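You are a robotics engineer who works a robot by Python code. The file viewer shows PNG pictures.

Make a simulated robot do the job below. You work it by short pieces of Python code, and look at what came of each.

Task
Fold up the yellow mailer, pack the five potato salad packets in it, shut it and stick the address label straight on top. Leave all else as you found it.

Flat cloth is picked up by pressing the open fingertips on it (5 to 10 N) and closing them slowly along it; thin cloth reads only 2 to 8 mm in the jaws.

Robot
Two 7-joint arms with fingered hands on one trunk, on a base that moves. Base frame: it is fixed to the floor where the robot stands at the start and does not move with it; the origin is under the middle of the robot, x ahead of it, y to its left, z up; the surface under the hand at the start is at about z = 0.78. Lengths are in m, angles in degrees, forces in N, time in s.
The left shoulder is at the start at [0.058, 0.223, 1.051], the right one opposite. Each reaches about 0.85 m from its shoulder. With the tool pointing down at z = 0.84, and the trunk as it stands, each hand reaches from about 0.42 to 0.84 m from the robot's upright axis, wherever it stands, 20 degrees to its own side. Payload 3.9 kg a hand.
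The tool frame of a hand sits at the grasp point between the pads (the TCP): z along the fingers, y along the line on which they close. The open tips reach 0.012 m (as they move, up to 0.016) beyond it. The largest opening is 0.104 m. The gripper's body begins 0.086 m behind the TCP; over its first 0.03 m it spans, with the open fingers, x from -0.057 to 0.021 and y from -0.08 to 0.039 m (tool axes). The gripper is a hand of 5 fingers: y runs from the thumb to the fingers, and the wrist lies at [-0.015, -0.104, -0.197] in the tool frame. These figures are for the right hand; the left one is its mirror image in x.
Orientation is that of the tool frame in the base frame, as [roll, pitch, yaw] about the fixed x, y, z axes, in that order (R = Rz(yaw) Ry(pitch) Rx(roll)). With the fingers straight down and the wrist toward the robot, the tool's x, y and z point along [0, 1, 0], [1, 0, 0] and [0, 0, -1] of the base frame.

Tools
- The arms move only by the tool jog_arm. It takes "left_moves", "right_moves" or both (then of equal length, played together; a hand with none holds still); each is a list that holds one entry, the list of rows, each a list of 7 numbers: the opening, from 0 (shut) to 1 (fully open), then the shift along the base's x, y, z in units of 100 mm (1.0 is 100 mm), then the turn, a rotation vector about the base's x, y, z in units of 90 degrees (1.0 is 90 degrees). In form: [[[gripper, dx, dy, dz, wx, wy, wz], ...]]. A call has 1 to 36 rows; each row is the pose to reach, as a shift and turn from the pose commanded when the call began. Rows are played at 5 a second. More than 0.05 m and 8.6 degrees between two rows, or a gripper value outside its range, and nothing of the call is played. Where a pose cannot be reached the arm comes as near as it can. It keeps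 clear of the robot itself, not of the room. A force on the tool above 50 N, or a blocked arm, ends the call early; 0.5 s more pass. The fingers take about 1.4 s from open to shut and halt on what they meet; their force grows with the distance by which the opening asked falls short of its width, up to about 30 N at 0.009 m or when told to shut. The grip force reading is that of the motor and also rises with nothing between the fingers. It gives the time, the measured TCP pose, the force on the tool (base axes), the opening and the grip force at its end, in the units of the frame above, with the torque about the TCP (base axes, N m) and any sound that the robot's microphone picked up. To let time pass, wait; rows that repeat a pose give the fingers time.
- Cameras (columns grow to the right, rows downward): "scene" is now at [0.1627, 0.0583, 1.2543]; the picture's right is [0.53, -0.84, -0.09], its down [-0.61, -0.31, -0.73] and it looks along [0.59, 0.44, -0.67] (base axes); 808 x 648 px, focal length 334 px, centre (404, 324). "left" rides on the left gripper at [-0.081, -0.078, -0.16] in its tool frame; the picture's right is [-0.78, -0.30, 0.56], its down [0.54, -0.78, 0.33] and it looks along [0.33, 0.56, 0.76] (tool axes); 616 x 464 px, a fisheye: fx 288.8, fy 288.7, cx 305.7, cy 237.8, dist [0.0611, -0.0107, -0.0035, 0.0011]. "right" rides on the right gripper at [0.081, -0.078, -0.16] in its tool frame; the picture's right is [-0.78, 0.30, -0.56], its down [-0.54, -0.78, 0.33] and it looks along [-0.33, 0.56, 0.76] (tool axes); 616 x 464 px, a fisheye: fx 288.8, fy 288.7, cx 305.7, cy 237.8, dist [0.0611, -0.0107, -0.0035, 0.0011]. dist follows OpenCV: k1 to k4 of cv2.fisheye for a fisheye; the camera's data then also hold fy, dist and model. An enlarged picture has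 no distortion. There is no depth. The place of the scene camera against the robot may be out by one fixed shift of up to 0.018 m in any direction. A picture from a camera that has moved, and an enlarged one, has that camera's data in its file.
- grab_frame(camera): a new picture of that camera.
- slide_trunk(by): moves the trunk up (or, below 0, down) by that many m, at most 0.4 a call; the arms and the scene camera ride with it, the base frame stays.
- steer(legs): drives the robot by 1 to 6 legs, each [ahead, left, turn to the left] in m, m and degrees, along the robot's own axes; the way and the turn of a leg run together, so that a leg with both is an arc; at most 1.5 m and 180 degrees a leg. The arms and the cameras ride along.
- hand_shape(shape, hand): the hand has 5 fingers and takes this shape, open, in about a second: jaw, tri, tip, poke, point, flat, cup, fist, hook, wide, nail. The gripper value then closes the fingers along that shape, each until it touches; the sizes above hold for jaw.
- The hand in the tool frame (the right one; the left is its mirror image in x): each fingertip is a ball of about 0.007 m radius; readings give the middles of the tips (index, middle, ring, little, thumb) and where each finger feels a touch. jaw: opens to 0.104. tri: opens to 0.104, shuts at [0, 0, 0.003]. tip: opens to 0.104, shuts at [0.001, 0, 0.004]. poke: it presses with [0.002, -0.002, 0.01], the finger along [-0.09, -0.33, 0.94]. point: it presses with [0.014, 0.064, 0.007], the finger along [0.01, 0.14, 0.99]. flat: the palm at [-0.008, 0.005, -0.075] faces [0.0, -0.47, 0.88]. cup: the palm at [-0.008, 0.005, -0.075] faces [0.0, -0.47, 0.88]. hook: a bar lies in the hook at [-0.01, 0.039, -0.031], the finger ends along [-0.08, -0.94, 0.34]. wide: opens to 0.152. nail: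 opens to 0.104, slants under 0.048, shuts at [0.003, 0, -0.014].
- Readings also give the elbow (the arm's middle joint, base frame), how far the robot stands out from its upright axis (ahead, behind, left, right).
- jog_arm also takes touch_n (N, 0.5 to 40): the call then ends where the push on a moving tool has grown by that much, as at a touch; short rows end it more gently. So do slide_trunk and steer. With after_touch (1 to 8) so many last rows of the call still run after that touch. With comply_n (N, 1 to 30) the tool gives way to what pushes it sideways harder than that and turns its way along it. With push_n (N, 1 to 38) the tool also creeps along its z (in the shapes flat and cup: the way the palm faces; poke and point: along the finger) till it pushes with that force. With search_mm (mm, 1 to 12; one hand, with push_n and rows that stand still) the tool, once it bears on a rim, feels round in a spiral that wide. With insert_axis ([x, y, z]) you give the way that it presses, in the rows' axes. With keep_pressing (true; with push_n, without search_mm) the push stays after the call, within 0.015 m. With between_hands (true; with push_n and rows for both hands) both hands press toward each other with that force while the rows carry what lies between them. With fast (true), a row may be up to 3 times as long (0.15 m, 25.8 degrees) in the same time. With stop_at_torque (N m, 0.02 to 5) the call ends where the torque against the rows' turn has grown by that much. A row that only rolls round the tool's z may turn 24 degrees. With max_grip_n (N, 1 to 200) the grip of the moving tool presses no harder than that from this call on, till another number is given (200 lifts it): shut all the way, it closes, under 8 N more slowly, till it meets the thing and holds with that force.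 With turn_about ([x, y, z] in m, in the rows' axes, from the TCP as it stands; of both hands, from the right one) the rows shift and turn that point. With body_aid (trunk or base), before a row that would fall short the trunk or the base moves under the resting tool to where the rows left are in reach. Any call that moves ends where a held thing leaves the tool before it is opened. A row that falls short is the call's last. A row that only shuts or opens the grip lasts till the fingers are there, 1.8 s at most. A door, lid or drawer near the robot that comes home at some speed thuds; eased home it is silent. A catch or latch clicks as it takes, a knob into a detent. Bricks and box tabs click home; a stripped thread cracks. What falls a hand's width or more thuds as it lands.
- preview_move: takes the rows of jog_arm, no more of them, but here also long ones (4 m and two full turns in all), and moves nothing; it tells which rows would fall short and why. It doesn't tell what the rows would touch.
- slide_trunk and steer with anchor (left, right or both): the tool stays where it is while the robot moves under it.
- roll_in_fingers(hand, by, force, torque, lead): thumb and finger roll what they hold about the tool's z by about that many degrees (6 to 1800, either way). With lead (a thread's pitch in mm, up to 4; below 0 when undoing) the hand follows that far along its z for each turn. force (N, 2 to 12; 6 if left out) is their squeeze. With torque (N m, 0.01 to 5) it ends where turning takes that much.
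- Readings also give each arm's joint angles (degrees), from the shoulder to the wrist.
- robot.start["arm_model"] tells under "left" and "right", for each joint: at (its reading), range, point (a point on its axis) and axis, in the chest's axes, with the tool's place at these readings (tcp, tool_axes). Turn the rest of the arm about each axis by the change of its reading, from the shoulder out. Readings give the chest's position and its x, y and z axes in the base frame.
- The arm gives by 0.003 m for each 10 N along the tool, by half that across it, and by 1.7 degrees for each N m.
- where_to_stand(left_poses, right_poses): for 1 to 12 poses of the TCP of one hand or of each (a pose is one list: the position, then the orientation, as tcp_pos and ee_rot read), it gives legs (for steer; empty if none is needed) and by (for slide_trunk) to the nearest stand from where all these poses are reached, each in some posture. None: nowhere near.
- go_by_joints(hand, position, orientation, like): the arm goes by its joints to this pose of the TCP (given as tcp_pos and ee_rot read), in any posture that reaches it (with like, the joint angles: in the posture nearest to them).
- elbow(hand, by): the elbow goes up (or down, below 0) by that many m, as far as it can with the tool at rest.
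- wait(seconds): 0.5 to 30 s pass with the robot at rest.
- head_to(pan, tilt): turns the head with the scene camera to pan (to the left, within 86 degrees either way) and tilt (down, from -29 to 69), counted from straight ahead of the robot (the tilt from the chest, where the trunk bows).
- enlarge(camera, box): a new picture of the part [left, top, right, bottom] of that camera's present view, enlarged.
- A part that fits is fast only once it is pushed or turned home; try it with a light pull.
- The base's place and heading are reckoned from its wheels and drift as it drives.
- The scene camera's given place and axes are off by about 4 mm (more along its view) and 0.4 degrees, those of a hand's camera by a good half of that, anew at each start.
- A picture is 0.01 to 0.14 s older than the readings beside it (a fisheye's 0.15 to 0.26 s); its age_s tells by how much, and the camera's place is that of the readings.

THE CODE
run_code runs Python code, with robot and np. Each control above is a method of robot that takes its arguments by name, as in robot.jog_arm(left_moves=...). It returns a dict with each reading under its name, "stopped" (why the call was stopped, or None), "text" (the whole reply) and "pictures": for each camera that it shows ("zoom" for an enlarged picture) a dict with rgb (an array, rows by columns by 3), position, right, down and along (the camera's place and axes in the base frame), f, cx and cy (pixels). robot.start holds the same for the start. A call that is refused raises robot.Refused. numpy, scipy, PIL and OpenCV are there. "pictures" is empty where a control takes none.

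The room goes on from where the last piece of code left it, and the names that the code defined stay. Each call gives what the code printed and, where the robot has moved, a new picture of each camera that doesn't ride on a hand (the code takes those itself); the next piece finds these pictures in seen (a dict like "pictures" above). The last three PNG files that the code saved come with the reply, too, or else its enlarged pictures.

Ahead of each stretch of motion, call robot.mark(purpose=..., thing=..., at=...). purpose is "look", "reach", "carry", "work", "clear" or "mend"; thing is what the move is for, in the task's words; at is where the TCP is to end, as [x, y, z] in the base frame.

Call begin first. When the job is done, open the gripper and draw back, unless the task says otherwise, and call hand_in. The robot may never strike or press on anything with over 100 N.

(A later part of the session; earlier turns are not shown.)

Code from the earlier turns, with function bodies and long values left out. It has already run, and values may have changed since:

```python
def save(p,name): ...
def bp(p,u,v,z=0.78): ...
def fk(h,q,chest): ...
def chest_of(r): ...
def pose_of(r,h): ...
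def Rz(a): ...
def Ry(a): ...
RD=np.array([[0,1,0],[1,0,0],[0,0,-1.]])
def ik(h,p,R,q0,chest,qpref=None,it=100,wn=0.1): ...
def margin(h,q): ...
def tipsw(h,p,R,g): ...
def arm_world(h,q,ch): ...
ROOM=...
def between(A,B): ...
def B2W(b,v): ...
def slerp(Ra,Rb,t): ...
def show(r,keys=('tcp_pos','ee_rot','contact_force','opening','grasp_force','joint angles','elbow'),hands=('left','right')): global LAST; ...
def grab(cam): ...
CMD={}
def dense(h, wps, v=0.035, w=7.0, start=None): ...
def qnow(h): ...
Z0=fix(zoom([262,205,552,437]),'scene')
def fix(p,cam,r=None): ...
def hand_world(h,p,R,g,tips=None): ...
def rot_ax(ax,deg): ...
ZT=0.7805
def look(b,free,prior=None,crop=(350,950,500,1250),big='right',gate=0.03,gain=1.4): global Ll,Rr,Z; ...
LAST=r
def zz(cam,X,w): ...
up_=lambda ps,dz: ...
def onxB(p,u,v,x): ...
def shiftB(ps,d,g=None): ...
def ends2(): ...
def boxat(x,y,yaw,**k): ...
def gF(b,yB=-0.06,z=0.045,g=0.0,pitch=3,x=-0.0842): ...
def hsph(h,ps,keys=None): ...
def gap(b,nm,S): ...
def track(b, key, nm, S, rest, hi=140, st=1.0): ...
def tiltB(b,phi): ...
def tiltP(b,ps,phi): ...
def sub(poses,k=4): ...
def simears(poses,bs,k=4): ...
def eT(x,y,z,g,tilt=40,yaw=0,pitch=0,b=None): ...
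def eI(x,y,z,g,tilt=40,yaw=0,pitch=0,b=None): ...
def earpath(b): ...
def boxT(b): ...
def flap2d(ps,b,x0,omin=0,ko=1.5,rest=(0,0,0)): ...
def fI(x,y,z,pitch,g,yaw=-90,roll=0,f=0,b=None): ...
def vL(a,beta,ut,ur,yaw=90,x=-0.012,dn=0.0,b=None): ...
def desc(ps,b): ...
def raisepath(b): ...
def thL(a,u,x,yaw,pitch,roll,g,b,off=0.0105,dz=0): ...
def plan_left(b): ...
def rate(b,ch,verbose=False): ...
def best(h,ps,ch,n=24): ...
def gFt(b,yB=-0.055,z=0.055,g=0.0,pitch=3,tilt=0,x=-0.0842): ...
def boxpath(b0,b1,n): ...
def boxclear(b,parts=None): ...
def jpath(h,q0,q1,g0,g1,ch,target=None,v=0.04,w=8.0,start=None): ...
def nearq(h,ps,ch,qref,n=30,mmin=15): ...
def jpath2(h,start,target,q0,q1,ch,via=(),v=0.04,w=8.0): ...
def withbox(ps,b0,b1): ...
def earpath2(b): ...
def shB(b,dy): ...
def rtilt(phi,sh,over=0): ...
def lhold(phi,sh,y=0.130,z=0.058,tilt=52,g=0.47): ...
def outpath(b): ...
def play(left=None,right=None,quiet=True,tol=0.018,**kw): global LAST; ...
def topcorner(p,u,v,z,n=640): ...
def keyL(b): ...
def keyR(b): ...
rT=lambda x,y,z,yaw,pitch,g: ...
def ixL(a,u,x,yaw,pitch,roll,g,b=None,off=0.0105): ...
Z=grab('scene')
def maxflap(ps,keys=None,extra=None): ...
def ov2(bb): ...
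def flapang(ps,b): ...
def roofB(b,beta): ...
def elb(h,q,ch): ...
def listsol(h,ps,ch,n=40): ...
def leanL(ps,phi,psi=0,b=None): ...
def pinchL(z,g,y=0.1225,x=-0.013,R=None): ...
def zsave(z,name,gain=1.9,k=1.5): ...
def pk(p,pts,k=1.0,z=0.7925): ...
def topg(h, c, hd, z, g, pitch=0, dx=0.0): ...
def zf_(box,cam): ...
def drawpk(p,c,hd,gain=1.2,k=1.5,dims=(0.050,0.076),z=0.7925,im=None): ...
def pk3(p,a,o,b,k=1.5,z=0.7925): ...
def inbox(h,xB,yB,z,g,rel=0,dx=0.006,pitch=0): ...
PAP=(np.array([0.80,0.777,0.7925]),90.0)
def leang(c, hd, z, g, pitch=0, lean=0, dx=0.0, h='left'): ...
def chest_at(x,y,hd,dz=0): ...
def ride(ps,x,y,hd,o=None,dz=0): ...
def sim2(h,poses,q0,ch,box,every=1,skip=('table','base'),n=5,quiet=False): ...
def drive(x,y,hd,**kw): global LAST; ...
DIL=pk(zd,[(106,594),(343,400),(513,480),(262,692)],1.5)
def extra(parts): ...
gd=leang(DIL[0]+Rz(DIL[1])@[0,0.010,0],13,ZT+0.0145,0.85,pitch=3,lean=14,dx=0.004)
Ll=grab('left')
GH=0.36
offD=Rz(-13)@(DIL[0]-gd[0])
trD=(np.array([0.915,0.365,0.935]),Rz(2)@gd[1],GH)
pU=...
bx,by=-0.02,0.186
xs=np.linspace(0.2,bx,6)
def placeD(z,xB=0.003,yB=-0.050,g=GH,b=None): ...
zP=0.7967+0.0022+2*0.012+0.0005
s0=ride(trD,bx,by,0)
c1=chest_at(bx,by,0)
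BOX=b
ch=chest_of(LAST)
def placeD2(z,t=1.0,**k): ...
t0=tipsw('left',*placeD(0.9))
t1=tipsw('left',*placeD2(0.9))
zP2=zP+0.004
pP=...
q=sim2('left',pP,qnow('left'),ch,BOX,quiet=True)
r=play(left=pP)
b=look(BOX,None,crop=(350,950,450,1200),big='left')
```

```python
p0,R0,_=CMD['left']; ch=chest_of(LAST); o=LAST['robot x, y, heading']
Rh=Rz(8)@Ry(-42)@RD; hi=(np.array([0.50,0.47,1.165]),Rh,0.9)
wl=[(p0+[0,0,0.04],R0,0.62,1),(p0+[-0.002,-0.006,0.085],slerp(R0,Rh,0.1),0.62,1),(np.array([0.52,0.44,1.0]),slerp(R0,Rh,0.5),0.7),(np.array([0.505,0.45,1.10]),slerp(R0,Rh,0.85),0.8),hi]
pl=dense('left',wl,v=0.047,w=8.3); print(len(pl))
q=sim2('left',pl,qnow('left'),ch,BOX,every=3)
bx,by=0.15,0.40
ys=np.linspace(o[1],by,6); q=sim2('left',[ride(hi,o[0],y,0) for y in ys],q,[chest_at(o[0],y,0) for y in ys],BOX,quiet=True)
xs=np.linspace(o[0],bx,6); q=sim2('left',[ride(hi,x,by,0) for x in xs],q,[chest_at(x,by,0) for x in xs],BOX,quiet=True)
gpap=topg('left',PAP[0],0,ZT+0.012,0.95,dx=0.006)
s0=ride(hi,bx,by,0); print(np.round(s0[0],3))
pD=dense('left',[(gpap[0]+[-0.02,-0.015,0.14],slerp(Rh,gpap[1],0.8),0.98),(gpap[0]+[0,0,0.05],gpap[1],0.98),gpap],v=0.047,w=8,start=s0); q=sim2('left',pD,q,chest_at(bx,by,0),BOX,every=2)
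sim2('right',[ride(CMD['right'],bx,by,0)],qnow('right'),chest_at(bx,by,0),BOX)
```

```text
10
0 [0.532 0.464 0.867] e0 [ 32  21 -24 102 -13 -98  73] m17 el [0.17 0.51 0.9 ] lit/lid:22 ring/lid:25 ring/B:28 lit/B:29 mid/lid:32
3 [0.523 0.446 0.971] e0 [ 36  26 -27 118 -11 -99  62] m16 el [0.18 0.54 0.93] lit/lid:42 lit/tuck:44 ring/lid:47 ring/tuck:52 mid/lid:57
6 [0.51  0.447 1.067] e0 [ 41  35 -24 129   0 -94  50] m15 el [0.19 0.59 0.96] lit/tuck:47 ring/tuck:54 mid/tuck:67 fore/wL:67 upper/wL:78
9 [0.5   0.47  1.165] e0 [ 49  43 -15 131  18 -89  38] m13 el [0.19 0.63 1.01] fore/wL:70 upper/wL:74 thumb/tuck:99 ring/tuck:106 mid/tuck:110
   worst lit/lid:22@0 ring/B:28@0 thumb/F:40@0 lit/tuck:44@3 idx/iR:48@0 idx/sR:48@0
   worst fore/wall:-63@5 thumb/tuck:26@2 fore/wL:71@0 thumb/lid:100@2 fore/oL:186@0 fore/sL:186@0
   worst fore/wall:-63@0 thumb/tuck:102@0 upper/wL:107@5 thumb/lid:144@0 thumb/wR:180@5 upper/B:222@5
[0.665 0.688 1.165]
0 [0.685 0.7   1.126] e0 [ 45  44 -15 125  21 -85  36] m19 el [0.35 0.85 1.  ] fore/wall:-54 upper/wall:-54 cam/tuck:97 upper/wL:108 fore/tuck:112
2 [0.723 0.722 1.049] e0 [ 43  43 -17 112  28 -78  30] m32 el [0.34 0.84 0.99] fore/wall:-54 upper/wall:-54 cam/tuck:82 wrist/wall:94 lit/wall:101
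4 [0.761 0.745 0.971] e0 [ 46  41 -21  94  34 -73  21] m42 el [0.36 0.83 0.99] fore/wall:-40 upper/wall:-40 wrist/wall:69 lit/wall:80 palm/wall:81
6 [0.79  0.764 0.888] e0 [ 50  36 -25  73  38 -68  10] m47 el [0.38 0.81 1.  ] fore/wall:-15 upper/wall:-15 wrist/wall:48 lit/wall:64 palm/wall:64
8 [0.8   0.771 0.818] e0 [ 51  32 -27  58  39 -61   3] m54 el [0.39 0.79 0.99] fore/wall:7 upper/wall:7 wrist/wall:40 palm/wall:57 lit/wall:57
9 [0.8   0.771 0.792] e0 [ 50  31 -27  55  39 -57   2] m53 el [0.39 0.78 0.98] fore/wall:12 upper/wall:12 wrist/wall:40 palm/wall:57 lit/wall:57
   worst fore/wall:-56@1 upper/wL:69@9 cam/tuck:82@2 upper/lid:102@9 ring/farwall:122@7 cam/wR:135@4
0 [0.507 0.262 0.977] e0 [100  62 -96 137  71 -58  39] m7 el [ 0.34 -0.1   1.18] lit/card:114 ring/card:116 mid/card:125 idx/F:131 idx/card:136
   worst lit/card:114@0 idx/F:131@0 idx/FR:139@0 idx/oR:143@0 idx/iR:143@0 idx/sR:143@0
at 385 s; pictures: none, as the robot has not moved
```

```python
def runq(h,poses,q,ch):
    E=[];M=[];err=0
    for ps in poses:
        q,e=ik(h,ps[0],ps[1],q,ch,it=30); E.append(elb(h,q,ch)); M.append(margin(h,q)); err=max(err,e)
    return q,np.array(E),min(M),err
for hd,pit,x,y,z in ((8,62,0.52,0.44,1.18),(30,62,0.52,0.46,1.18),(30,45,0.52,0.46,1.165),(45,45,0.50,0.48,1.165),(45,62,0.50,0.50,1.18),(20,75,0.52,0.44,1.19),(30,50,0.58,0.44,1.165)):
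    Rh=Rz(hd)@Ry(-pit)@RD; hi=(np.array([x,y,z]),Rh,0.6)
    wl=[(p0+[0,0,0.04],R0,0.62,1),(p0+[-0.002,-0.006,0.085],slerp(R0,Rh,0.1),0.62,1),(np.array([0.53,0.44,1.0]),slerp(R0,Rh,0.55),0.6),(np.array([0.5*(x+0.53),0.44,1.10]),slerp(R0,Rh,0.9),0.6),hi]
    pl=dense('left',wl,v=0.047,w=8.3); q,E,m,err=runq('left',pl,qnow('left'),ch)
    print(hd,pit,x,y,z,'elbow',np.round(E[-1],2),'m%.0f'%m,'e%.0f'%(err*1000),np.round(np.degrees(q)).astype(int))
    for bx,by in ((0.17,0.37),):
        s0=ride(hi,bx,by,0); pD=dense('left',[(gpap[0]+[-0.02,-0.015,0.14],slerp(Rh,gpap[1],0.7),0.98),(gpap[0]+[0,0,0.05],gpap[1],0.98),gpap],v=0.047,w=8,start=s0)
        q2,E,m,err=runq('left',pD,q,chest_at(bx,by,0)); print('      down: elbow ymax %.3f'%E[:,1].max(),np.round(E[-1],2),'m%.0f'%m,'e%.0f'%(err*1000))
```

```text
8 62 0.52 0.44 1.18 elbow [0.17 0.64 1.  ] m12 e0 [ 45  47 -28 132  -8 -71  55]
      down: elbow ymax 0.865 [0.39 0.8  1.01] m15 e0
30 62 0.52 0.46 1.18 elbow [0.22 0.59 1.  ] m13 e0 [ 52  35 -38 127 -29 -94  51]
      down: elbow ymax 0.839 [0.39 0.79 1.  ] m18 e0
30 45 0.52 0.46 1.165 elbow [0.25 0.56 1.01] m10 e0 [  57   30  -32  124  -14 -105   44]
      down: elbow ymax 0.809 [0.39 0.77 0.98] m16 e0
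45 45 0.5 0.48 1.165 elbow [0.26 0.53 1.  ] m1 e1 [  57   23  -32  121  -32 -114   38]
      down: elbow ymax 0.777 [0.39 0.76 0.97] m6 e0
45 62 0.5 0.5 1.18 elbow [0.23 0.58 1.01] m6 e0 [  56   35  -42  124  -38 -106   50]
      down: elbow ymax 0.828 [0.39 0.79 1.  ] m13 e0
20 75 0.52 0.44 1.19 elbow [0.19 0.61 0.99] m14 e0 [ 46  42 -40 129 -37 -76  62]
      down: elbow ymax 0.866 [0.4  0.81 1.02] m16 e0
30 50 0.58 0.44 1.165 elbow [0.26 0.54 1.02] m12 e0 [ 60  27 -37 112 -20 -95  48]
      down: elbow ymax 0.821 [0.39 0.78 0.99] m24 e0
at 385 s; pictures: none, as the robot has not moved
```

```python
for bx,by,hd in ((0.18,0.335,36),(0.18,0.32,36),(0.19,0.31,36)):
    print('---',bx,by)
    Rh=Rz(hd)@Ry(-45)@RD; hi=(np.array([0.555,0.455,1.17]),Rh,0.6)
    wl=[(p0+[0,0,0.04],R0,0.62,1),(p0+[-0.002,-0.006,0.085],slerp(R0,Rh,0.15),0.62,1),(np.array([0.54,0.44,1.0]),slerp(R0,Rh,0.65),0.6),(np.array([0.55,0.44,1.10]),slerp(R0,Rh,0.95),0.6),hi]
    pl=dense('left',wl,v=0.047,w=8.3); q=sim2('left',pl,qnow('left'),ch,BOX,every=20)
    ys=np.linspace(o[1],by,6); q=sim2('left',[ride(hi,o[0],y,0) for y in ys],q,[chest_at(o[0],y,0) for y in ys],BOX,quiet=True)
    xs=np.linspace(o[0],bx,8); q=sim2('left',[ride(hi,x,by,0) for x in xs],q,[chest_at(x,by,0) for x in xs],BOX,quiet=True)
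    s0=ride(hi,bx,by,0); print(np.round(s0[0],3))
    pD=dense('left',[(np.array([0.79,0.70,1.10]),slerp(Rh,gpap[1],0.15),0.8),(gpap[0]+[0.0,-0.01,0.14],slerp(Rh,gpap[1],0.6),0.98),(gpap[0]+[0,0,0.05],gpap[1],0.98),gpap],v=0.047,w=8,start=s0); q=sim2('left',pD,q,chest_at(bx,by,0),BOX,every=3)
```

```text
--- 0.18 0.335
0 [0.532 0.464 0.867] e0 [ 32  21 -24 102 -13 -98  73] m17 el [0.17 0.51 0.9 ] lit/lid:22 ring/lid:25 ring/B:28 lit/B:29 mid/lid:32
9 [0.555 0.455 1.17 ] e0 [  62   25  -35  113  -20 -105   45] m10 el [0.27 0.53 1.02] fore/wL:34 upper/wL:34 fore/lid:75 upper/lid:75 fore/tuck:79
   worst lit/lid:22@0 ring/B:28@0 fore/wL:34@9 thumb/F:40@0 idx/iR:48@0 idx/sR:48@0
   worst fore/wL:4@2 thumb/tuck:35@4 fore/lid:58@3 fore/wall:98@5 fore/oL:128@0 fore/sL:128@0
   worst fore/tuck:-26@4 upper/wL:16@7 upper/lid:17@7 fore/wall:98@0 fore/wR:111@7 fore/oL:129@4
[0.751 0.609 1.17 ]
0 [0.764 0.639 1.147] e0 [ 58  29 -32 112 -15 -99  46] m16 el [0.45 0.71 1.01] fore/tuck:8 upper/tuck:19 upper/wL:23 upper/lid:28 fore/lid:49
3 [0.792 0.715 1.058] e0 [ 48  39 -23 104   2 -80  43] m35 el [0.4  0.76 1.  ] fore/wall:35 upper/wall:35 upper/wL:41 upper/tuck:63 upper/lid:67
6 [0.8   0.761 0.932] e0 [ 41  45 -22  88  24 -63  29] m52 el [0.36 0.79 0.99] fore/wall:7 upper/wall:7 upper/wL:53 lit/wall:69 palm/wall:76
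9 [0.8   0.771 0.842] e0 [ 49  42 -27  63  49 -62   0] m53 el [0.39 0.77 1.01] fore/wall:25 upper/wall:25 wrist/wall:40 upper/wL:49 palm/wall:57
11 [0.8   0.771 0.792] e0 [ 47  39 -28  57  49 -55  -3] m55 el [0.39 0.76 0.99] fore/wall:36 upper/wall:36 upper/wL:38 wrist/wall:40 palm/wall:57
   worst fore/wall:7@6 fore/tuck:8@0 upper/wL:23@0 upper/lid:28@0 cam/wR:105@5 ring/farwall:122@9
--- 0.18 0.32
0 [0.532 0.464 0.867] e0 [ 32  21 -24 102 -13 -98  73] m17 el [0.17 0.51 0.9 ] lit/lid:22 ring/lid:25 ring/B:28 lit/B:29 mid/lid:32
9 [0.555 0.455 1.17 ] e0 [  62   25  -35  113  -20 -105   45] m10 el [0.27 0.53 1.02] fore/wL:34 upper/wL:34 fore/lid:75 upper/lid:75 fore/tuck:79
   worst lit/lid:22@0 ring/B:28@0 fore/wL:34@9 thumb/F:40@0 idx/iR:48@0 idx/sR:48@0
   worst fore/wL:4@3 thumb/tuck:34@4 fore/lid:58@3 fore/wall:113@5 fore/oL:128@0 fore/sL:128@0
   worst fore/tuck:-39@4 upper/lid:6@7 upper/wL:6@6 fore/wR:105@7 fore/wall:113@0 fore/oL:121@4
[0.751 0.594 1.17 ]
0 [0.764 0.629 1.147] e0 [ 58  30 -31 112 -15 -99  46] m16 el [0.45 0.7  1.01] fore/tuck:-1 upper/tuck:8 upper/wL:14 upper/lid:18 fore/lid:39
3 [0.792 0.715 1.058] e0 [ 47  41 -22 103   4 -79  42] m36 el [0.39 0.75 1.  ] upper/wL:36 fore/wall:42 upper/wall:42 upper/tuck:58 upper/lid:61
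6 [0.8   0.761 0.932] e0 [ 41  46 -21  87  26 -62  27] m53 el [0.36 0.78 1.  ] fore/wall:17 upper/wall:17 upper/wL:47 lit/wall:69 palm/wall:76
9 [0.8   0.771 0.842] e0 [ 50  42 -27  60  50 -61  -3] m54 el [0.4  0.76 1.01] fore/wall:38 upper/wall:38 wrist/wall:40 upper/wL:42 palm/wall:57
11 [0.8   0.771 0.792] e0 [ 48  40 -28  54  51 -55  -6] m52 el [0.4  0.75 1.  ] upper/wL:32 wrist/wall:40 fore/wall:44 upper/wall:49 upper/tuck:54
   worst fore/tuck:-1@0 upper/wL:14@0 fore/wall:17@6 upper/lid:18@0 cam/wR:105@5 ring/farwall:122@9
--- 0.19 0.31
0 [0.532 0.464 0.867] e0 [ 32  21 -24 102 -13 -98  73] m17 el [0.17 0.51 0.9 ] lit/lid:22 ring/lid:25 ring/B:28 lit/B:29 mid/lid:32
9 [0.555 0.455 1.17 ] e0 [  62   25  -35  113  -20 -105   45] m10 el [0.27 0.53 1.02] fore/wL:34 upper/wL:34 fore/lid:75 upper/lid:75 fore/tuck:79
   worst lit/lid:22@0 ring/B:28@0 fore/wL:34@9 thumb/F:40@0 idx/iR:48@0 idx/sR:48@0
   worst fore/wL:4@3 thumb/tuck:35@4 fore/lid:58@4 fore/wall:123@5 fore/oL:128@0 fore/sL:128@0
   worst fore/tuck:-44@4 upper/lid:-3@6 upper/wL:-2@6 fore/wR:94@7 fore/oL:117@4 fore/B:117@4
[0.761 0.584 1.17 ]
0 [0.77  0.622 1.147] e0 [ 57  30 -31 113 -14 -99  45] m16 el [0.45 0.69 1.01] fore/tuck:-6 upper/tuck:-3 upper/wL:7 upper/lid:9 fore/lid:35
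3 [0.792 0.715 1.058] e0 [ 45  43 -20 105   5 -79  42] m36 el [0.39 0.75 1.  ] upper/wL:32 fore/wall:43 upper/wall:43 upper/tuck:52 upper/lid:56
6 [0.8   0.761 0.932] e0 [ 39  48 -20  88  28 -61  27] m54 el [0.36 0.77 1.  ] fore/wall:20 upper/wall:20 upper/wL:42 lit/wall:69 upper/tuck:73
9 [0.8   0.771 0.842] e0 [ 48  44 -26  62  52 -61  -3] m54 el [0.4  0.76 1.01] upper/wL:38 fore/wall:40 upper/wall:40 wrist/wall:40 upper/tuck:51
11 [0.8   0.771 0.792] e0 [ 46  42 -27  56  52 -55  -6] m54 el [0.4  0.74 1.  ] upper/wL:28 wrist/wall:40 fore/wall:44 upper/tuck:47 upper/lid:50
   worst fore/tuck:-6@0 upper/wL:7@0 upper/lid:9@0 fore/wall:20@6 cam/wR:105@5 ring/farwall:122@9
at 385 s; pictures: none, as the robot has not moved
```

```python
def shoulder(h,ch): return fk(h,qnow(h),ch)[2][1]
def wrist_of(h,ps): return ps[0]+ps[1]@np.array([0.015 if h=='left' else -0.015,-0.104,-0.197])
for bx,by in ((0.15,0.39),(0.14,0.37)):
    print('---',bx,by)
    Rh=Rz(18)@Ry(-30)@RD; hi=(np.array([0.715,0.50,1.225]),Rh,0.7)
    wl=[(p0+[0,0,0.04],R0,0.62,1),(p0+[0.0,-0.006,0.085],slerp(R0,Rh,0.1),0.62,1),(np.array([0.585,0.425,1.0]),slerp(R0,Rh,0.5),0.62),(np.array([0.67,0.44,1.12]),slerp(R0,Rh,0.85),0.65),hi]
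    pl=dense('left',wl,v=0.047,w=8.3); q=sim2('left',pl,qnow('left'),ch,BOX,every=5)
    ts=np.linspace(0,1,10); XY=[(o[0]+(bx-o[0])*t,o[1]+(by-o[1])*t) for t in ts]
    q=sim2('left',[ride(hi,x,y,0) for x,y in XY],q,[chest_at(x,y,0) for x,y in XY],BOX,quiet=True)
    s0=ride(hi,bx,by,0); print(np.round(s0[0],3))
    pD=dense('left',[(np.array([0.875,0.765,1.10]),Rz(10)@Ry(-25)@RD,0.85),(np.array([0.84,0.772,0.93]),Rz(4)@Ry(-12)@RD,0.98),(gpap[0]+[0.004,0,0.05],Ry(-3)@RD,0.98),gpap],v=0.047,w=8,start=s0); q=sim2('left',pD,q,chest_at(bx,by,0),BOX,every=2)
```

```text
--- 0.15 0.39
0 [0.532 0.464 0.867] e0 [ 32  21 -24 102 -13 -98  73] m17 el [0.17 0.51 0.9 ] lit/lid:22 ring/lid:25 ring/B:28 lit/B:29 mid/lid:32
5 [0.606 0.429 1.03 ] e0 [ 53  20 -29  99  -6 -96  53] m19 el [0.26 0.51 0.98] lit/tuck:40 ring/tuck:49 ring/lid:52 lit/lid:52 ring/wR:52
10 [0.7  0.48 1.19] e0 [ 78  21 -27  72   7 -80  31] m35 el [0.31 0.51 1.11] fore/tuck:57 upper/tuck:61 fore/wL:80 upper/wL:80 fore/lid:83
11 [0.715 0.5   1.225] e0 [ 84  21 -27  63  10 -76  25] m39 el [0.31 0.51 1.14] fore/tuck:66 upper/tuck:67 fore/wL:102 upper/wL:102 fore/lid:103
   worst lit/lid:22@0 ring/B:28@0 lit/tuck:38@6 thumb/F:40@0 idx/iR:48@0 idx/sR:48@0
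   worst fore/tuck:-7@4 fore/lid:60@4 fore/wL:61@4 idx/farwall:67@9 fore/wall:82@9 thumb/wR:185@0
[0.88  0.709 1.225]
0 [0.879 0.728 1.183] e0 [ 79  24 -25  66  14 -73  23] m42 el [0.47 0.74 1.11] upper/tuck:60 fore/wall:62 upper/wall:62 idx/farwall:65 mid/farwall:68
2 [0.875 0.765 1.1  ] e0 [ 70  29 -22  67  23 -66  15] m49 el [0.44 0.77 1.07] fore/wall:31 upper/wall:31 idx/farwall:60 mid/farwall:62 ring/farwall:65
4 [0.857 0.768 1.015] e0 [ 62  31 -21  68  28 -65  12] m50 el [0.42 0.78 1.04] fore/wall:20 upper/wall:20 wrist/wall:63 palm/wall:65 lit/wall:65
6 [0.84  0.772 0.93 ] e0 [ 56  32 -21  64  33 -62   7] m53 el [0.41 0.78 1.01] fore/wall:16 upper/wall:16 wrist/wall:49 lit/wall:59 palm/wall:59
8 [0.816 0.771 0.872] e0 [ 52  32 -22  63  36 -62   4] m53 el [0.39 0.78 0.99] fore/wall:13 upper/wall:13 wrist/wall:42 lit/wall:57 palm/wall:58
10 [0.802 0.771 0.818] e0 [ 50  31 -23  58  38 -60   0] m54 el [0.39 0.78 0.98] fore/wall:19 upper/wall:19 wrist/wall:40 palm/wall:57 lit/wall:57
11 [0.8   0.771 0.792] e0 [ 49  30 -23  54  38 -58  -1] m52 el [0.39 0.77 0.98] fore/wall:26 upper/wall:26 wrist/wall:40 palm/wall:57 lit/wall:57
   worst fore/wall:13@8 upper/wL:59@11 idx/farwall:60@2 upper/tuck:60@0 upper/lid:91@11 cam/wR:152@9
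--- 0.14 0.37
0 [0.532 0.464 0.867] e0 [ 32  21 -24 102 -13 -98  73] m17 el [0.17 0.51 0.9 ] lit/lid:22 ring/lid:25 ring/B:28 lit/B:29 mid/lid:32
5 [0.606 0.429 1.03 ] e0 [ 53  20 -29  99  -6 -96  53] m19 el [0.26 0.51 0.98] lit/tuck:40 ring/tuck:49 ring/lid:52 lit/lid:52 ring/wR:52
10 [0.7  0.48 1.19] e0 [ 78  21 -27  72   7 -80  31] m35 el [0.31 0.51 1.11] fore/tuck:57 upper/tuck:61 fore/wL:80 upper/wL:80 fore/lid:83
11 [0.715 0.5   1.225] e0 [ 84  21 -27  63  10 -76  25] m39 el [0.31 0.51 1.14] fore/tuck:66 upper/tuck:67 fore/wL:102 upper/wL:102 fore/lid:103
   worst lit/lid:22@0 ring/B:28@0 lit/tuck:38@6 thumb/F:40@0 idx/iR:48@0 idx/sR:48@0
   worst fore/tuck:-7@4 fore/lid:59@4 fore/wL:60@4 idx/farwall:78@9 fore/wall:101@9 thumb/wR:185@0
[0.87  0.689 1.225]
0 [0.872 0.708 1.194] e0 [ 81  23 -25  64  13 -73  23] m42 el [0.46 0.71 1.12] upper/tuck:46 idx/farwall:73 mid/farwall:77 fore/tuck:79 ring/farwall:82
2 [0.874 0.746 1.131] e0 [ 74  28 -22  63  21 -67  16] m48 el [0.44 0.74 1.09] upper/tuck:59 fore/wall:60 upper/wall:60 idx/farwall:65 mid/farwall:67
4 [0.866 0.767 1.058] e0 [ 68  30 -21  62  27 -63  10] m52 el [0.43 0.75 1.06] fore/wall:44 upper/wall:44 idx/farwall:66 mid/farwall:68 palm/wall:68
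6 [0.849 0.77  0.972] e0 [ 61  32 -21  61  32 -61   6] m54 el [0.41 0.76 1.03] fore/wall:37 upper/wall:37 wrist/wall:56 palm/wall:62 lit/wall:62
8 [0.828 0.772 0.901] e0 [ 56  32 -21  58  36 -60   1] m55 el [0.4  0.76 1.01] fore/wall:35 upper/wall:35 wrist/wall:46 lit/wall:58 palm/wall:58
10 [0.804 0.771 0.842] e0 [ 53  32 -22  55  39 -60  -3] m53 el [0.39 0.76 1.  ] fore/wall:35 upper/wall:35 wrist/wall:39 upper/wL:55 palm/wall:57
12 [0.8   0.771 0.792] e0 [ 53  29 -23  46  40 -55  -7] m44 el [0.4  0.75 0.99] wrist/wall:40 fore/wall:44 upper/wL:45 upper/wall:49 palm/wall:57
   worst fore/wall:35@9 upper/wL:45@12 upper/tuck:46@0 idx/farwall:60@3 upper/lid:75@12 fore/B:144@12
at 385 s; pictures: none, as the robot has not moved
```

```python
bx,by=0.135,0.365
hi=(np.array([0.705,0.50,1.31]),Rh,0.7)
wl=[(p0+[0,0,0.04],R0,0.62,1),(p0+[0.0,-0.006,0.085],slerp(R0,Rh,0.1),0.62,1),(np.array([0.59,0.42,1.0]),slerp(R0,Rh,0.5),0.62),(np.array([0.675,0.44,1.14]),slerp(R0,Rh,0.85),0.65),hi]
pl=dense('left',wl,v=0.048,w=8.3); q=sim2('left',pl,qnow('left'),ch,BOX,every=50)
XY=[(o[0]+(bx-o[0])*t,o[1]+(by-o[1])*t) for t in np.linspace(0,1,12)]
q=sim2('left',[ride(hi,x,y,0) for x,y in XY],q,[chest_at(x,y,0) for x,y in XY],BOX,quiet=True)
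robot.mark(purpose='clear',thing='dill packet',at=(p0+[0,0,0.085]).round(3).tolist())
r=play(left=[(p0,R0,0.62)]); print(r['stopped'],r['left_opening'])
Ll=grab('left'); save(np.clip(Ll['rgb']*1.2,0,255).astype(np.uint8),'a.png')
robot.mark(purpose='reach',thing='paprika packet',at=gpap[0].round(3).tolist())
r=play(left=pl); show(r)
q=sim2('left',[ride(CMD['left'],x,y,0) for x,y in XY],qnow('left'),[chest_at(x,y,0) for x,y in XY],BOX,quiet=True)
```

```text
0 [0.532 0.464 0.867] e0 [ 32  21 -24 102 -13 -98  73] m17 el [0.17 0.51 0.9 ] lit/lid:22 ring/lid:25 ring/B:28 lit/B:29 mid/lid:32
12 [0.705 0.5   1.31 ] e0 [ 97  17 -26  53  11 -78  21] m37 el [0.32 0.49 1.21] fore/tuck:110 upper/tuck:110 fore/lid:162 upper/lid:162 fore/wL:163
   worst lit/lid:22@0 ring/B:28@0 thumb/F:40@0 lit/tuck:43@5 idx/iR:48@0 idx/sR:48@0
   worst fore/tuck:51@6 idx/farwall:93@11 upper/lid:121@8 upper/wL:122@8 fore/wall:123@11 fore/wR:225@10
None 0.0625
t 390.0 stopped: None
  left tcp_pos [0.7042, 0.4988, 1.3118] ee_rot [150.3, 0.1, 107.8] contact [0.2, -0.1, 0.0] opening 0.0697 grasp_f 0.0 joint a [96.6, 16.8, -24.5, 54.4, 9.5, -80.0, 19.9] elbow [0.3221, 0.4964, 1.2038]
  right tcp_pos [0.3387, 0.044, 0.9771] ee_rot [-179.8, 0.1, 131.7] contact [-1.3, 0.1, 0.9] opening 0.0365 grasp_f 0.1 joint a [100.3, 63.0, -95.8, 138.0, 70.4, -58.1, 39.7] elbow [0.1704, -0.3216, 1.1845]
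  > left joints allow a turn about the tool's z of: [50.0, -50.0]
   worst fore/tuck:47@6 idx/farwall:93@11 upper/lid:118@8 upper/wL:119@8 fore/wall:125@11 fore/wR:220@10
at 390 s; pictures: scene, a.png
```

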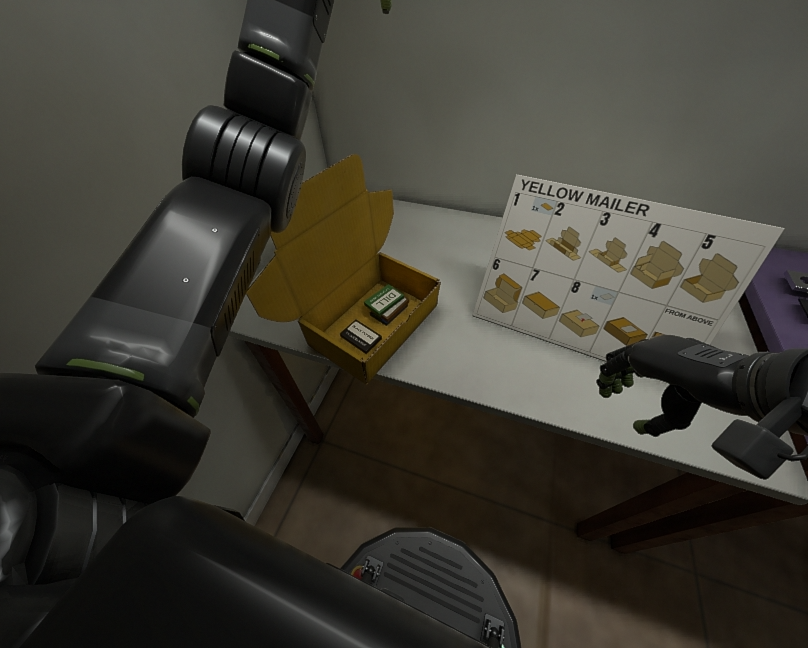

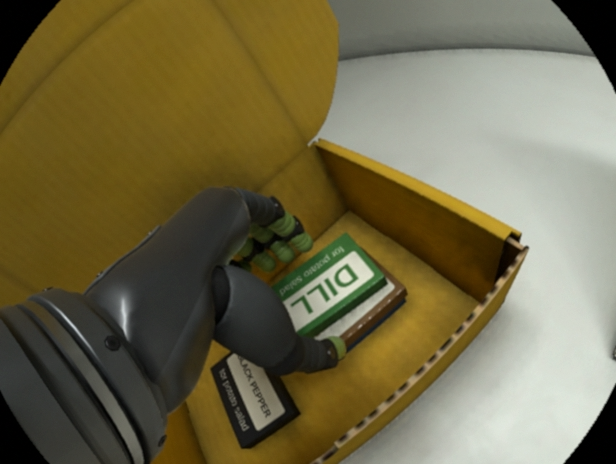

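```python
r=drive(bx,by,0); show(r)
b=look(BOX,['x','y','yaw'],crop=(300,900,450,1200),big='left')
zp=fix(zz('scene',PAP[0],40),'scene'); save(drawpk(zp,PAP[0],PAP[1],dims=(0.052,0.078),k=1.0,gain=1.4),'c.png')
```

```text
base [0.1336, 0.3738, -0.1] stopped None []
t 392.4 stopped: None
  left tcp_pos [0.8542, 0.6845, 1.3122] ee_rot [149.9, 0.0, 107.9] contact [0.3, 0.0, 0.3] opening 0.0699 grasp_f 0.1 joint a [96.3, 16.9, -24.5, 55.0, 9.5, -80.0, 20.1] elbow [0.4727, 0.6838, 1.203]
  right tcp_pos [0.4891, 0.2317, 0.9783] ee_rot [-179.8, 0.1, 131.7] contact [0.2, -0.1, 0.9] opening 0.0368 grasp_f 0.0 joint a [100.3, 63.0, -95.8, 138.0, 70.4, -58.1, 39.8] elbow [0.3217, -0.1356, 1.1859]
sfit {'x': '0.4866±0.5', 'y': '0.4722±0.5', 'yaw': '75.2±0.2'} n [264, 246] med 1.1 in2mm 69%
left [[0.314, -0.338, 0.548], [0.329, -0.329, 0.547], [0.344, -0.318, 0.552], [0.353, -0.305, 0.563], [0.279, -0.27, 0.505]]
right [[-0.207, -0.073, 0.191], [-0.217, -0.087, 0.191], [-0.225, -0.101, 0.195], [-0.232, -0.115, 0.207], [-0.254, -0.049, 0.192]]
at 392 s; pictures: scene, a.png, b.png, c.png
```

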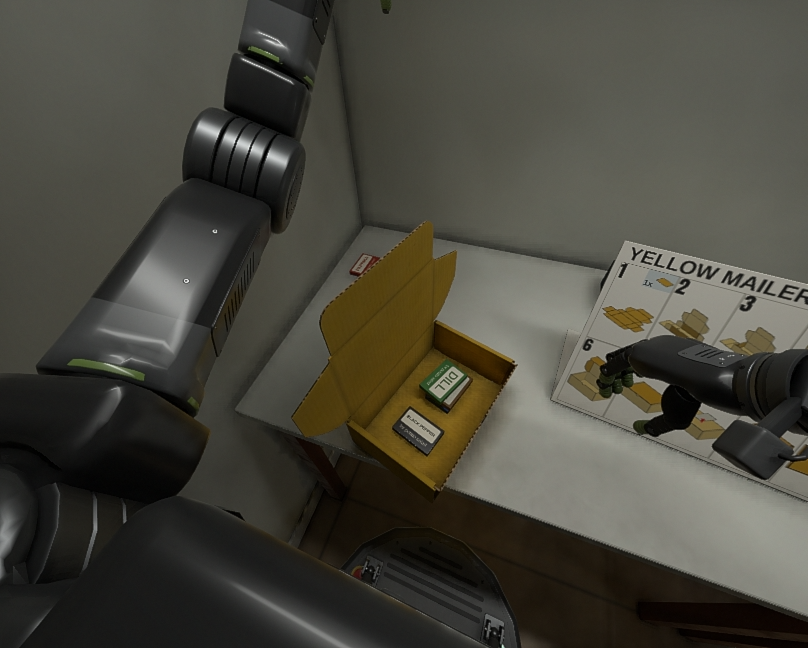

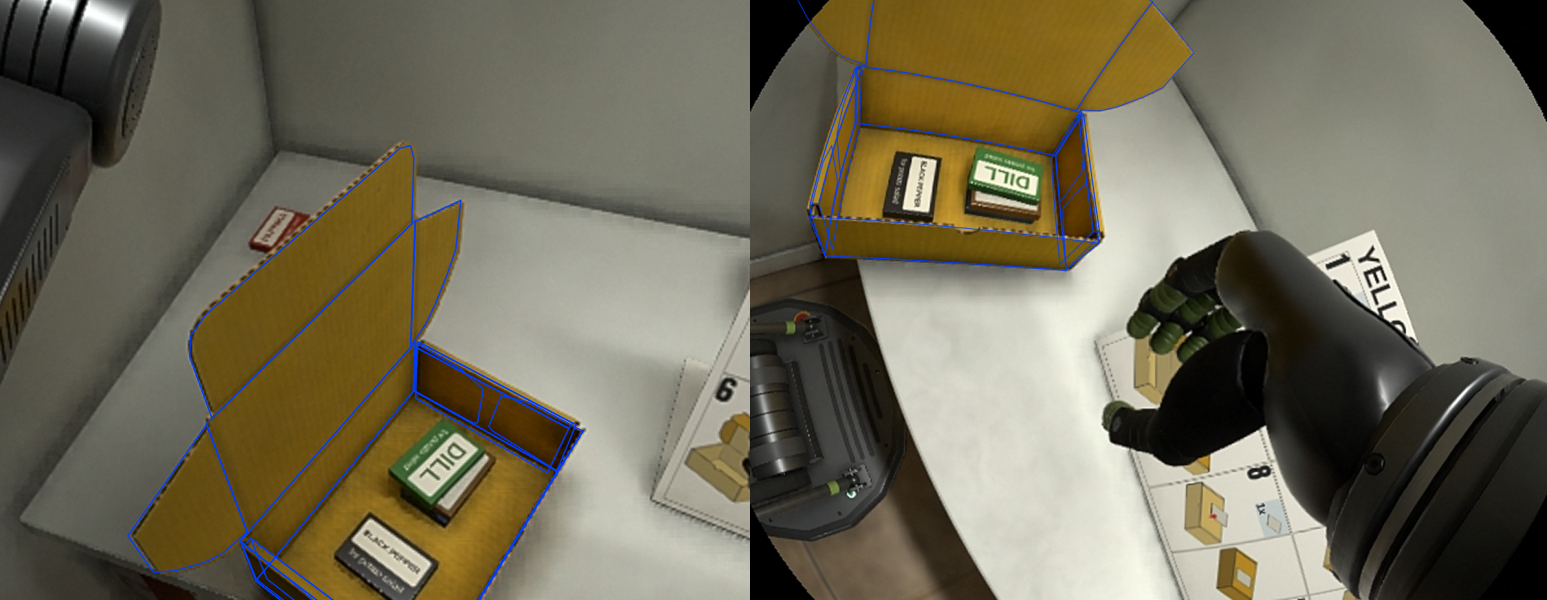

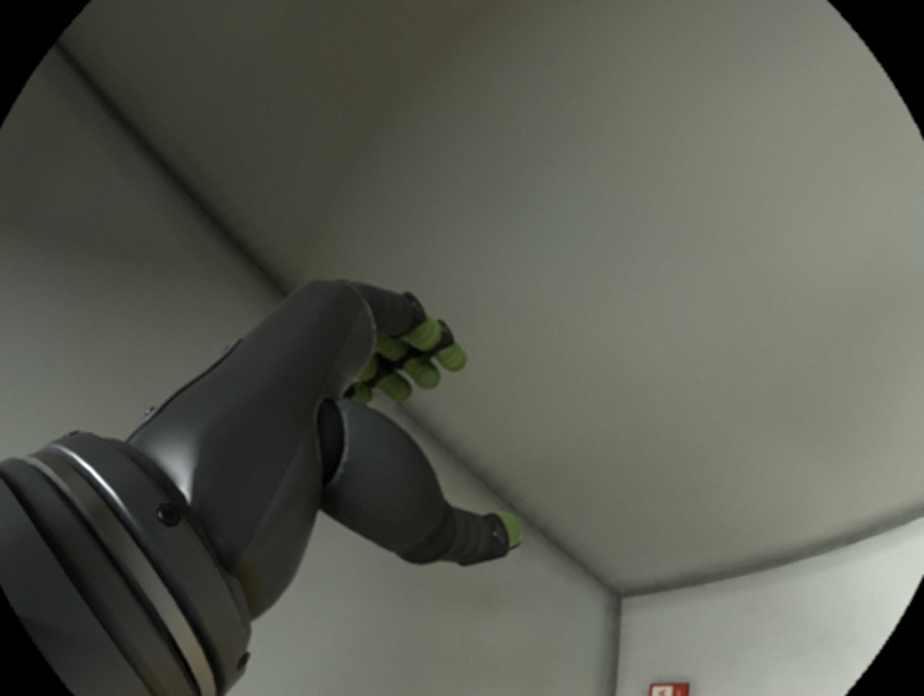

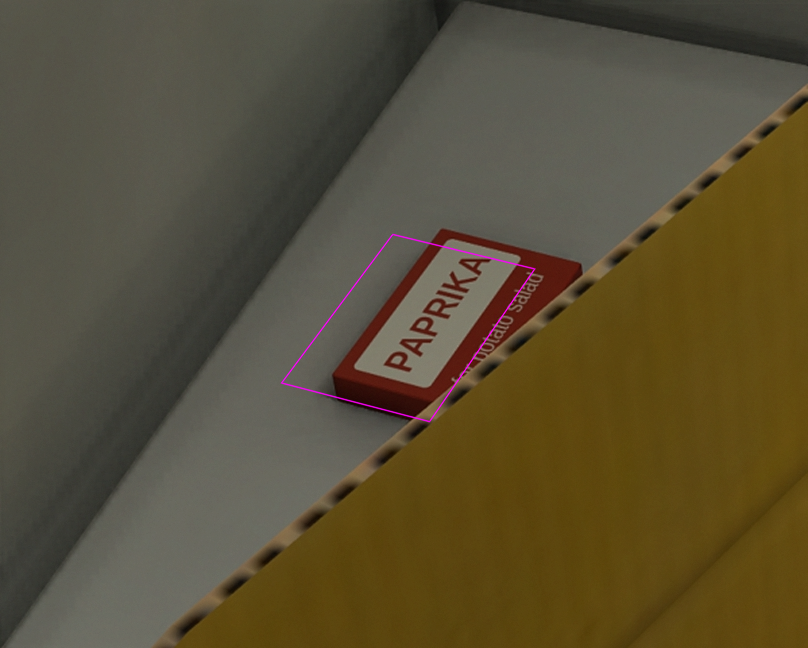

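```python
BOX=b
PAP=pk3(zp,(582,264),(442,229),(333,374),k=1.0)
print('left edge now',np.round([bp(Z,(450+u)/2,(300+v)/2,ZT) for u,v in ((277,151),(21,518))],3), 'left cam',np.round([bp(Ll,u/1.5,v/1.5,ZT) for u,v in ((622,597),(617,690))],3),np.round(bp(Ll,652/1.5,685/1.5,0.7925),3))
print('old',np.round([bp(Z0,u,v,ZT) for u,v in ((0,0),)],3))
ROOM['wall']=(0.815,0.076); ch=chest_of(LAST)
gpap=topg('left',PAP[0]+[0,0.005,0],0,ZT+0.012,0.95,dx=0.006)
pD=dense('left',[(np.array([0.875,0.745,1.13]),Rz(10)@Ry(-25)@RD,0.85),(np.array([0.84,0.757,0.95]),Rz(4)@Ry(-12)@RD,0.98),(gpap[0]+[0.006,0,0.07],Ry(-4)@RD,0.98)],v=0.047,w=8)
q=sim2('left',pD+dense('left',[gpap],start=pD[-1]),qnow('left'),ch,BOX,every=2)
```

```text
centre [0.8083 0.7633 0.7925] sides 0.0514 0.0768 heading 89.3 89.3
left edge now [[0.979 0.852 0.78 ]
 [0.36  0.82  0.78 ]] left cam [[0.985 0.846 0.78 ]
 [0.84  0.838 0.78 ]] [0.845 0.783 0.792]
old [[0.821 1.111 0.78 ]]
0 [0.858 0.697 1.276] e0 [ 91  19 -23  58  12 -78  19] m37 el [0.47 0.69 1.18] upper/tuck:53 fore/tuck:83 idx/farwall:88 mid/farwall:91 ring/farwall:96
2 [0.867 0.721 1.203] e0 [ 82  23 -21  61  16 -74  16] m41 el [0.46 0.71 1.13] upper/tuck:49 idx/farwall:75 fore/wall:75 upper/wall:75 mid/farwall:77
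4 [0.875 0.745 1.13 ] e0 [ 75  26 -19  60  21 -67  11] m48 el [0.45 0.73 1.09] upper/tuck:53 fore/wall:59 upper/wall:59 idx/farwall:61 mid/farwall:63
6 [0.857 0.751 1.04 ] e0 [ 66  28 -18  62  26 -66   8] m49 el [0.43 0.74 1.05] fore/wall:46 upper/wall:46 upper/tuck:61 upper/wL:66 wrist/wall:70
8 [0.84  0.757 0.95 ] e0 [ 59  29 -17  60  31 -63   3] m52 el [0.41 0.75 1.02] fore/wall:40 upper/wall:40 wrist/wall:54 upper/wL:56 lit/wall:64
10 [0.814 0.762 0.862] e0 [ 55  29 -18  54  36 -62  -4] m52 el [0.4  0.75 1.  ] wrist/wall:39 fore/wall:39 upper/wall:39 upper/wL:49 palm/wall:56
12 [0.81  0.762 0.816] e0 [ 54  27 -19  47  36 -58  -7] m45 el [0.4  0.74 1.  ] wrist/wall:39 upper/wL:41 fore/wall:43 upper/wall:50 palm/wall:56
13 [0.808 0.762 0.792] e0 [ 55  26 -19  42  36 -55  -9] m40 el [0.4  0.73 1.  ] upper/wL:37 wrist/wall:39 fore/wall:43 upper/wall:56 palm/wall:56
   worst upper/wL:37@13 fore/wall:38@9 upper/tuck:49@2 upper/lid:61@13 idx/farwall:61@4 fore/B:136@13
at 392 s; pictures: none, as the robot has not moved
```

```python
robot.mark(purpose='reach',thing='paprika packet',at=gpap[0].round(3).tolist())
r=play(left=pD); show(r)
b=look(BOX,None,crop=(300,900,350,1100),big='left')
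save(drawpk(Ll,PAP[0],PAP[1],dims=(0.0514,0.077)),'b.png')
```

```text
[left is [-2. -1. -4.] mm off its aim]
t 395.3 stopped: None
  left tcp_pos [0.8125, 0.761, 0.8584] ee_rot [175.9, 0.1, 89.8] contact [-0.9, -0.3, 0.5] opening 0.1028 grasp_f 0.1 joint a [54.2, 28.8, -17.7, 54.2, 35.4, -61.3, -4.3] elbow [0.3962, 0.746, 1.0015]
  right tcp_pos [0.4893, 0.232, 0.9783] ee_rot [-179.8, 0.1, 131.7] contact [-0.5, -0.2, 0.1] opening 0.0368 grasp_f 0.1 joint a [100.2, 63.0, -95.8, 137.9, 70.3, -58.0, 39.7] elbow [0.3217, -0.1356, 1.1859]
  > left joints allow a turn about the tool's z of: [30.0, -80.0]
left [[0.371, -0.297, 0.076], [0.388, -0.295, 0.076], [0.405, -0.291, 0.079], [0.419, -0.283, 0.098], [0.348, -0.184, 0.069]]
right [[-0.207, -0.073, 0.191], [-0.216, -0.087, 0.191], [-0.225, -0.101, 0.195], [-0.231, -0.115, 0.207], [-0.254, -0.049, 0.192]]
at 395 s; pictures: scene, a.png, b.png
```

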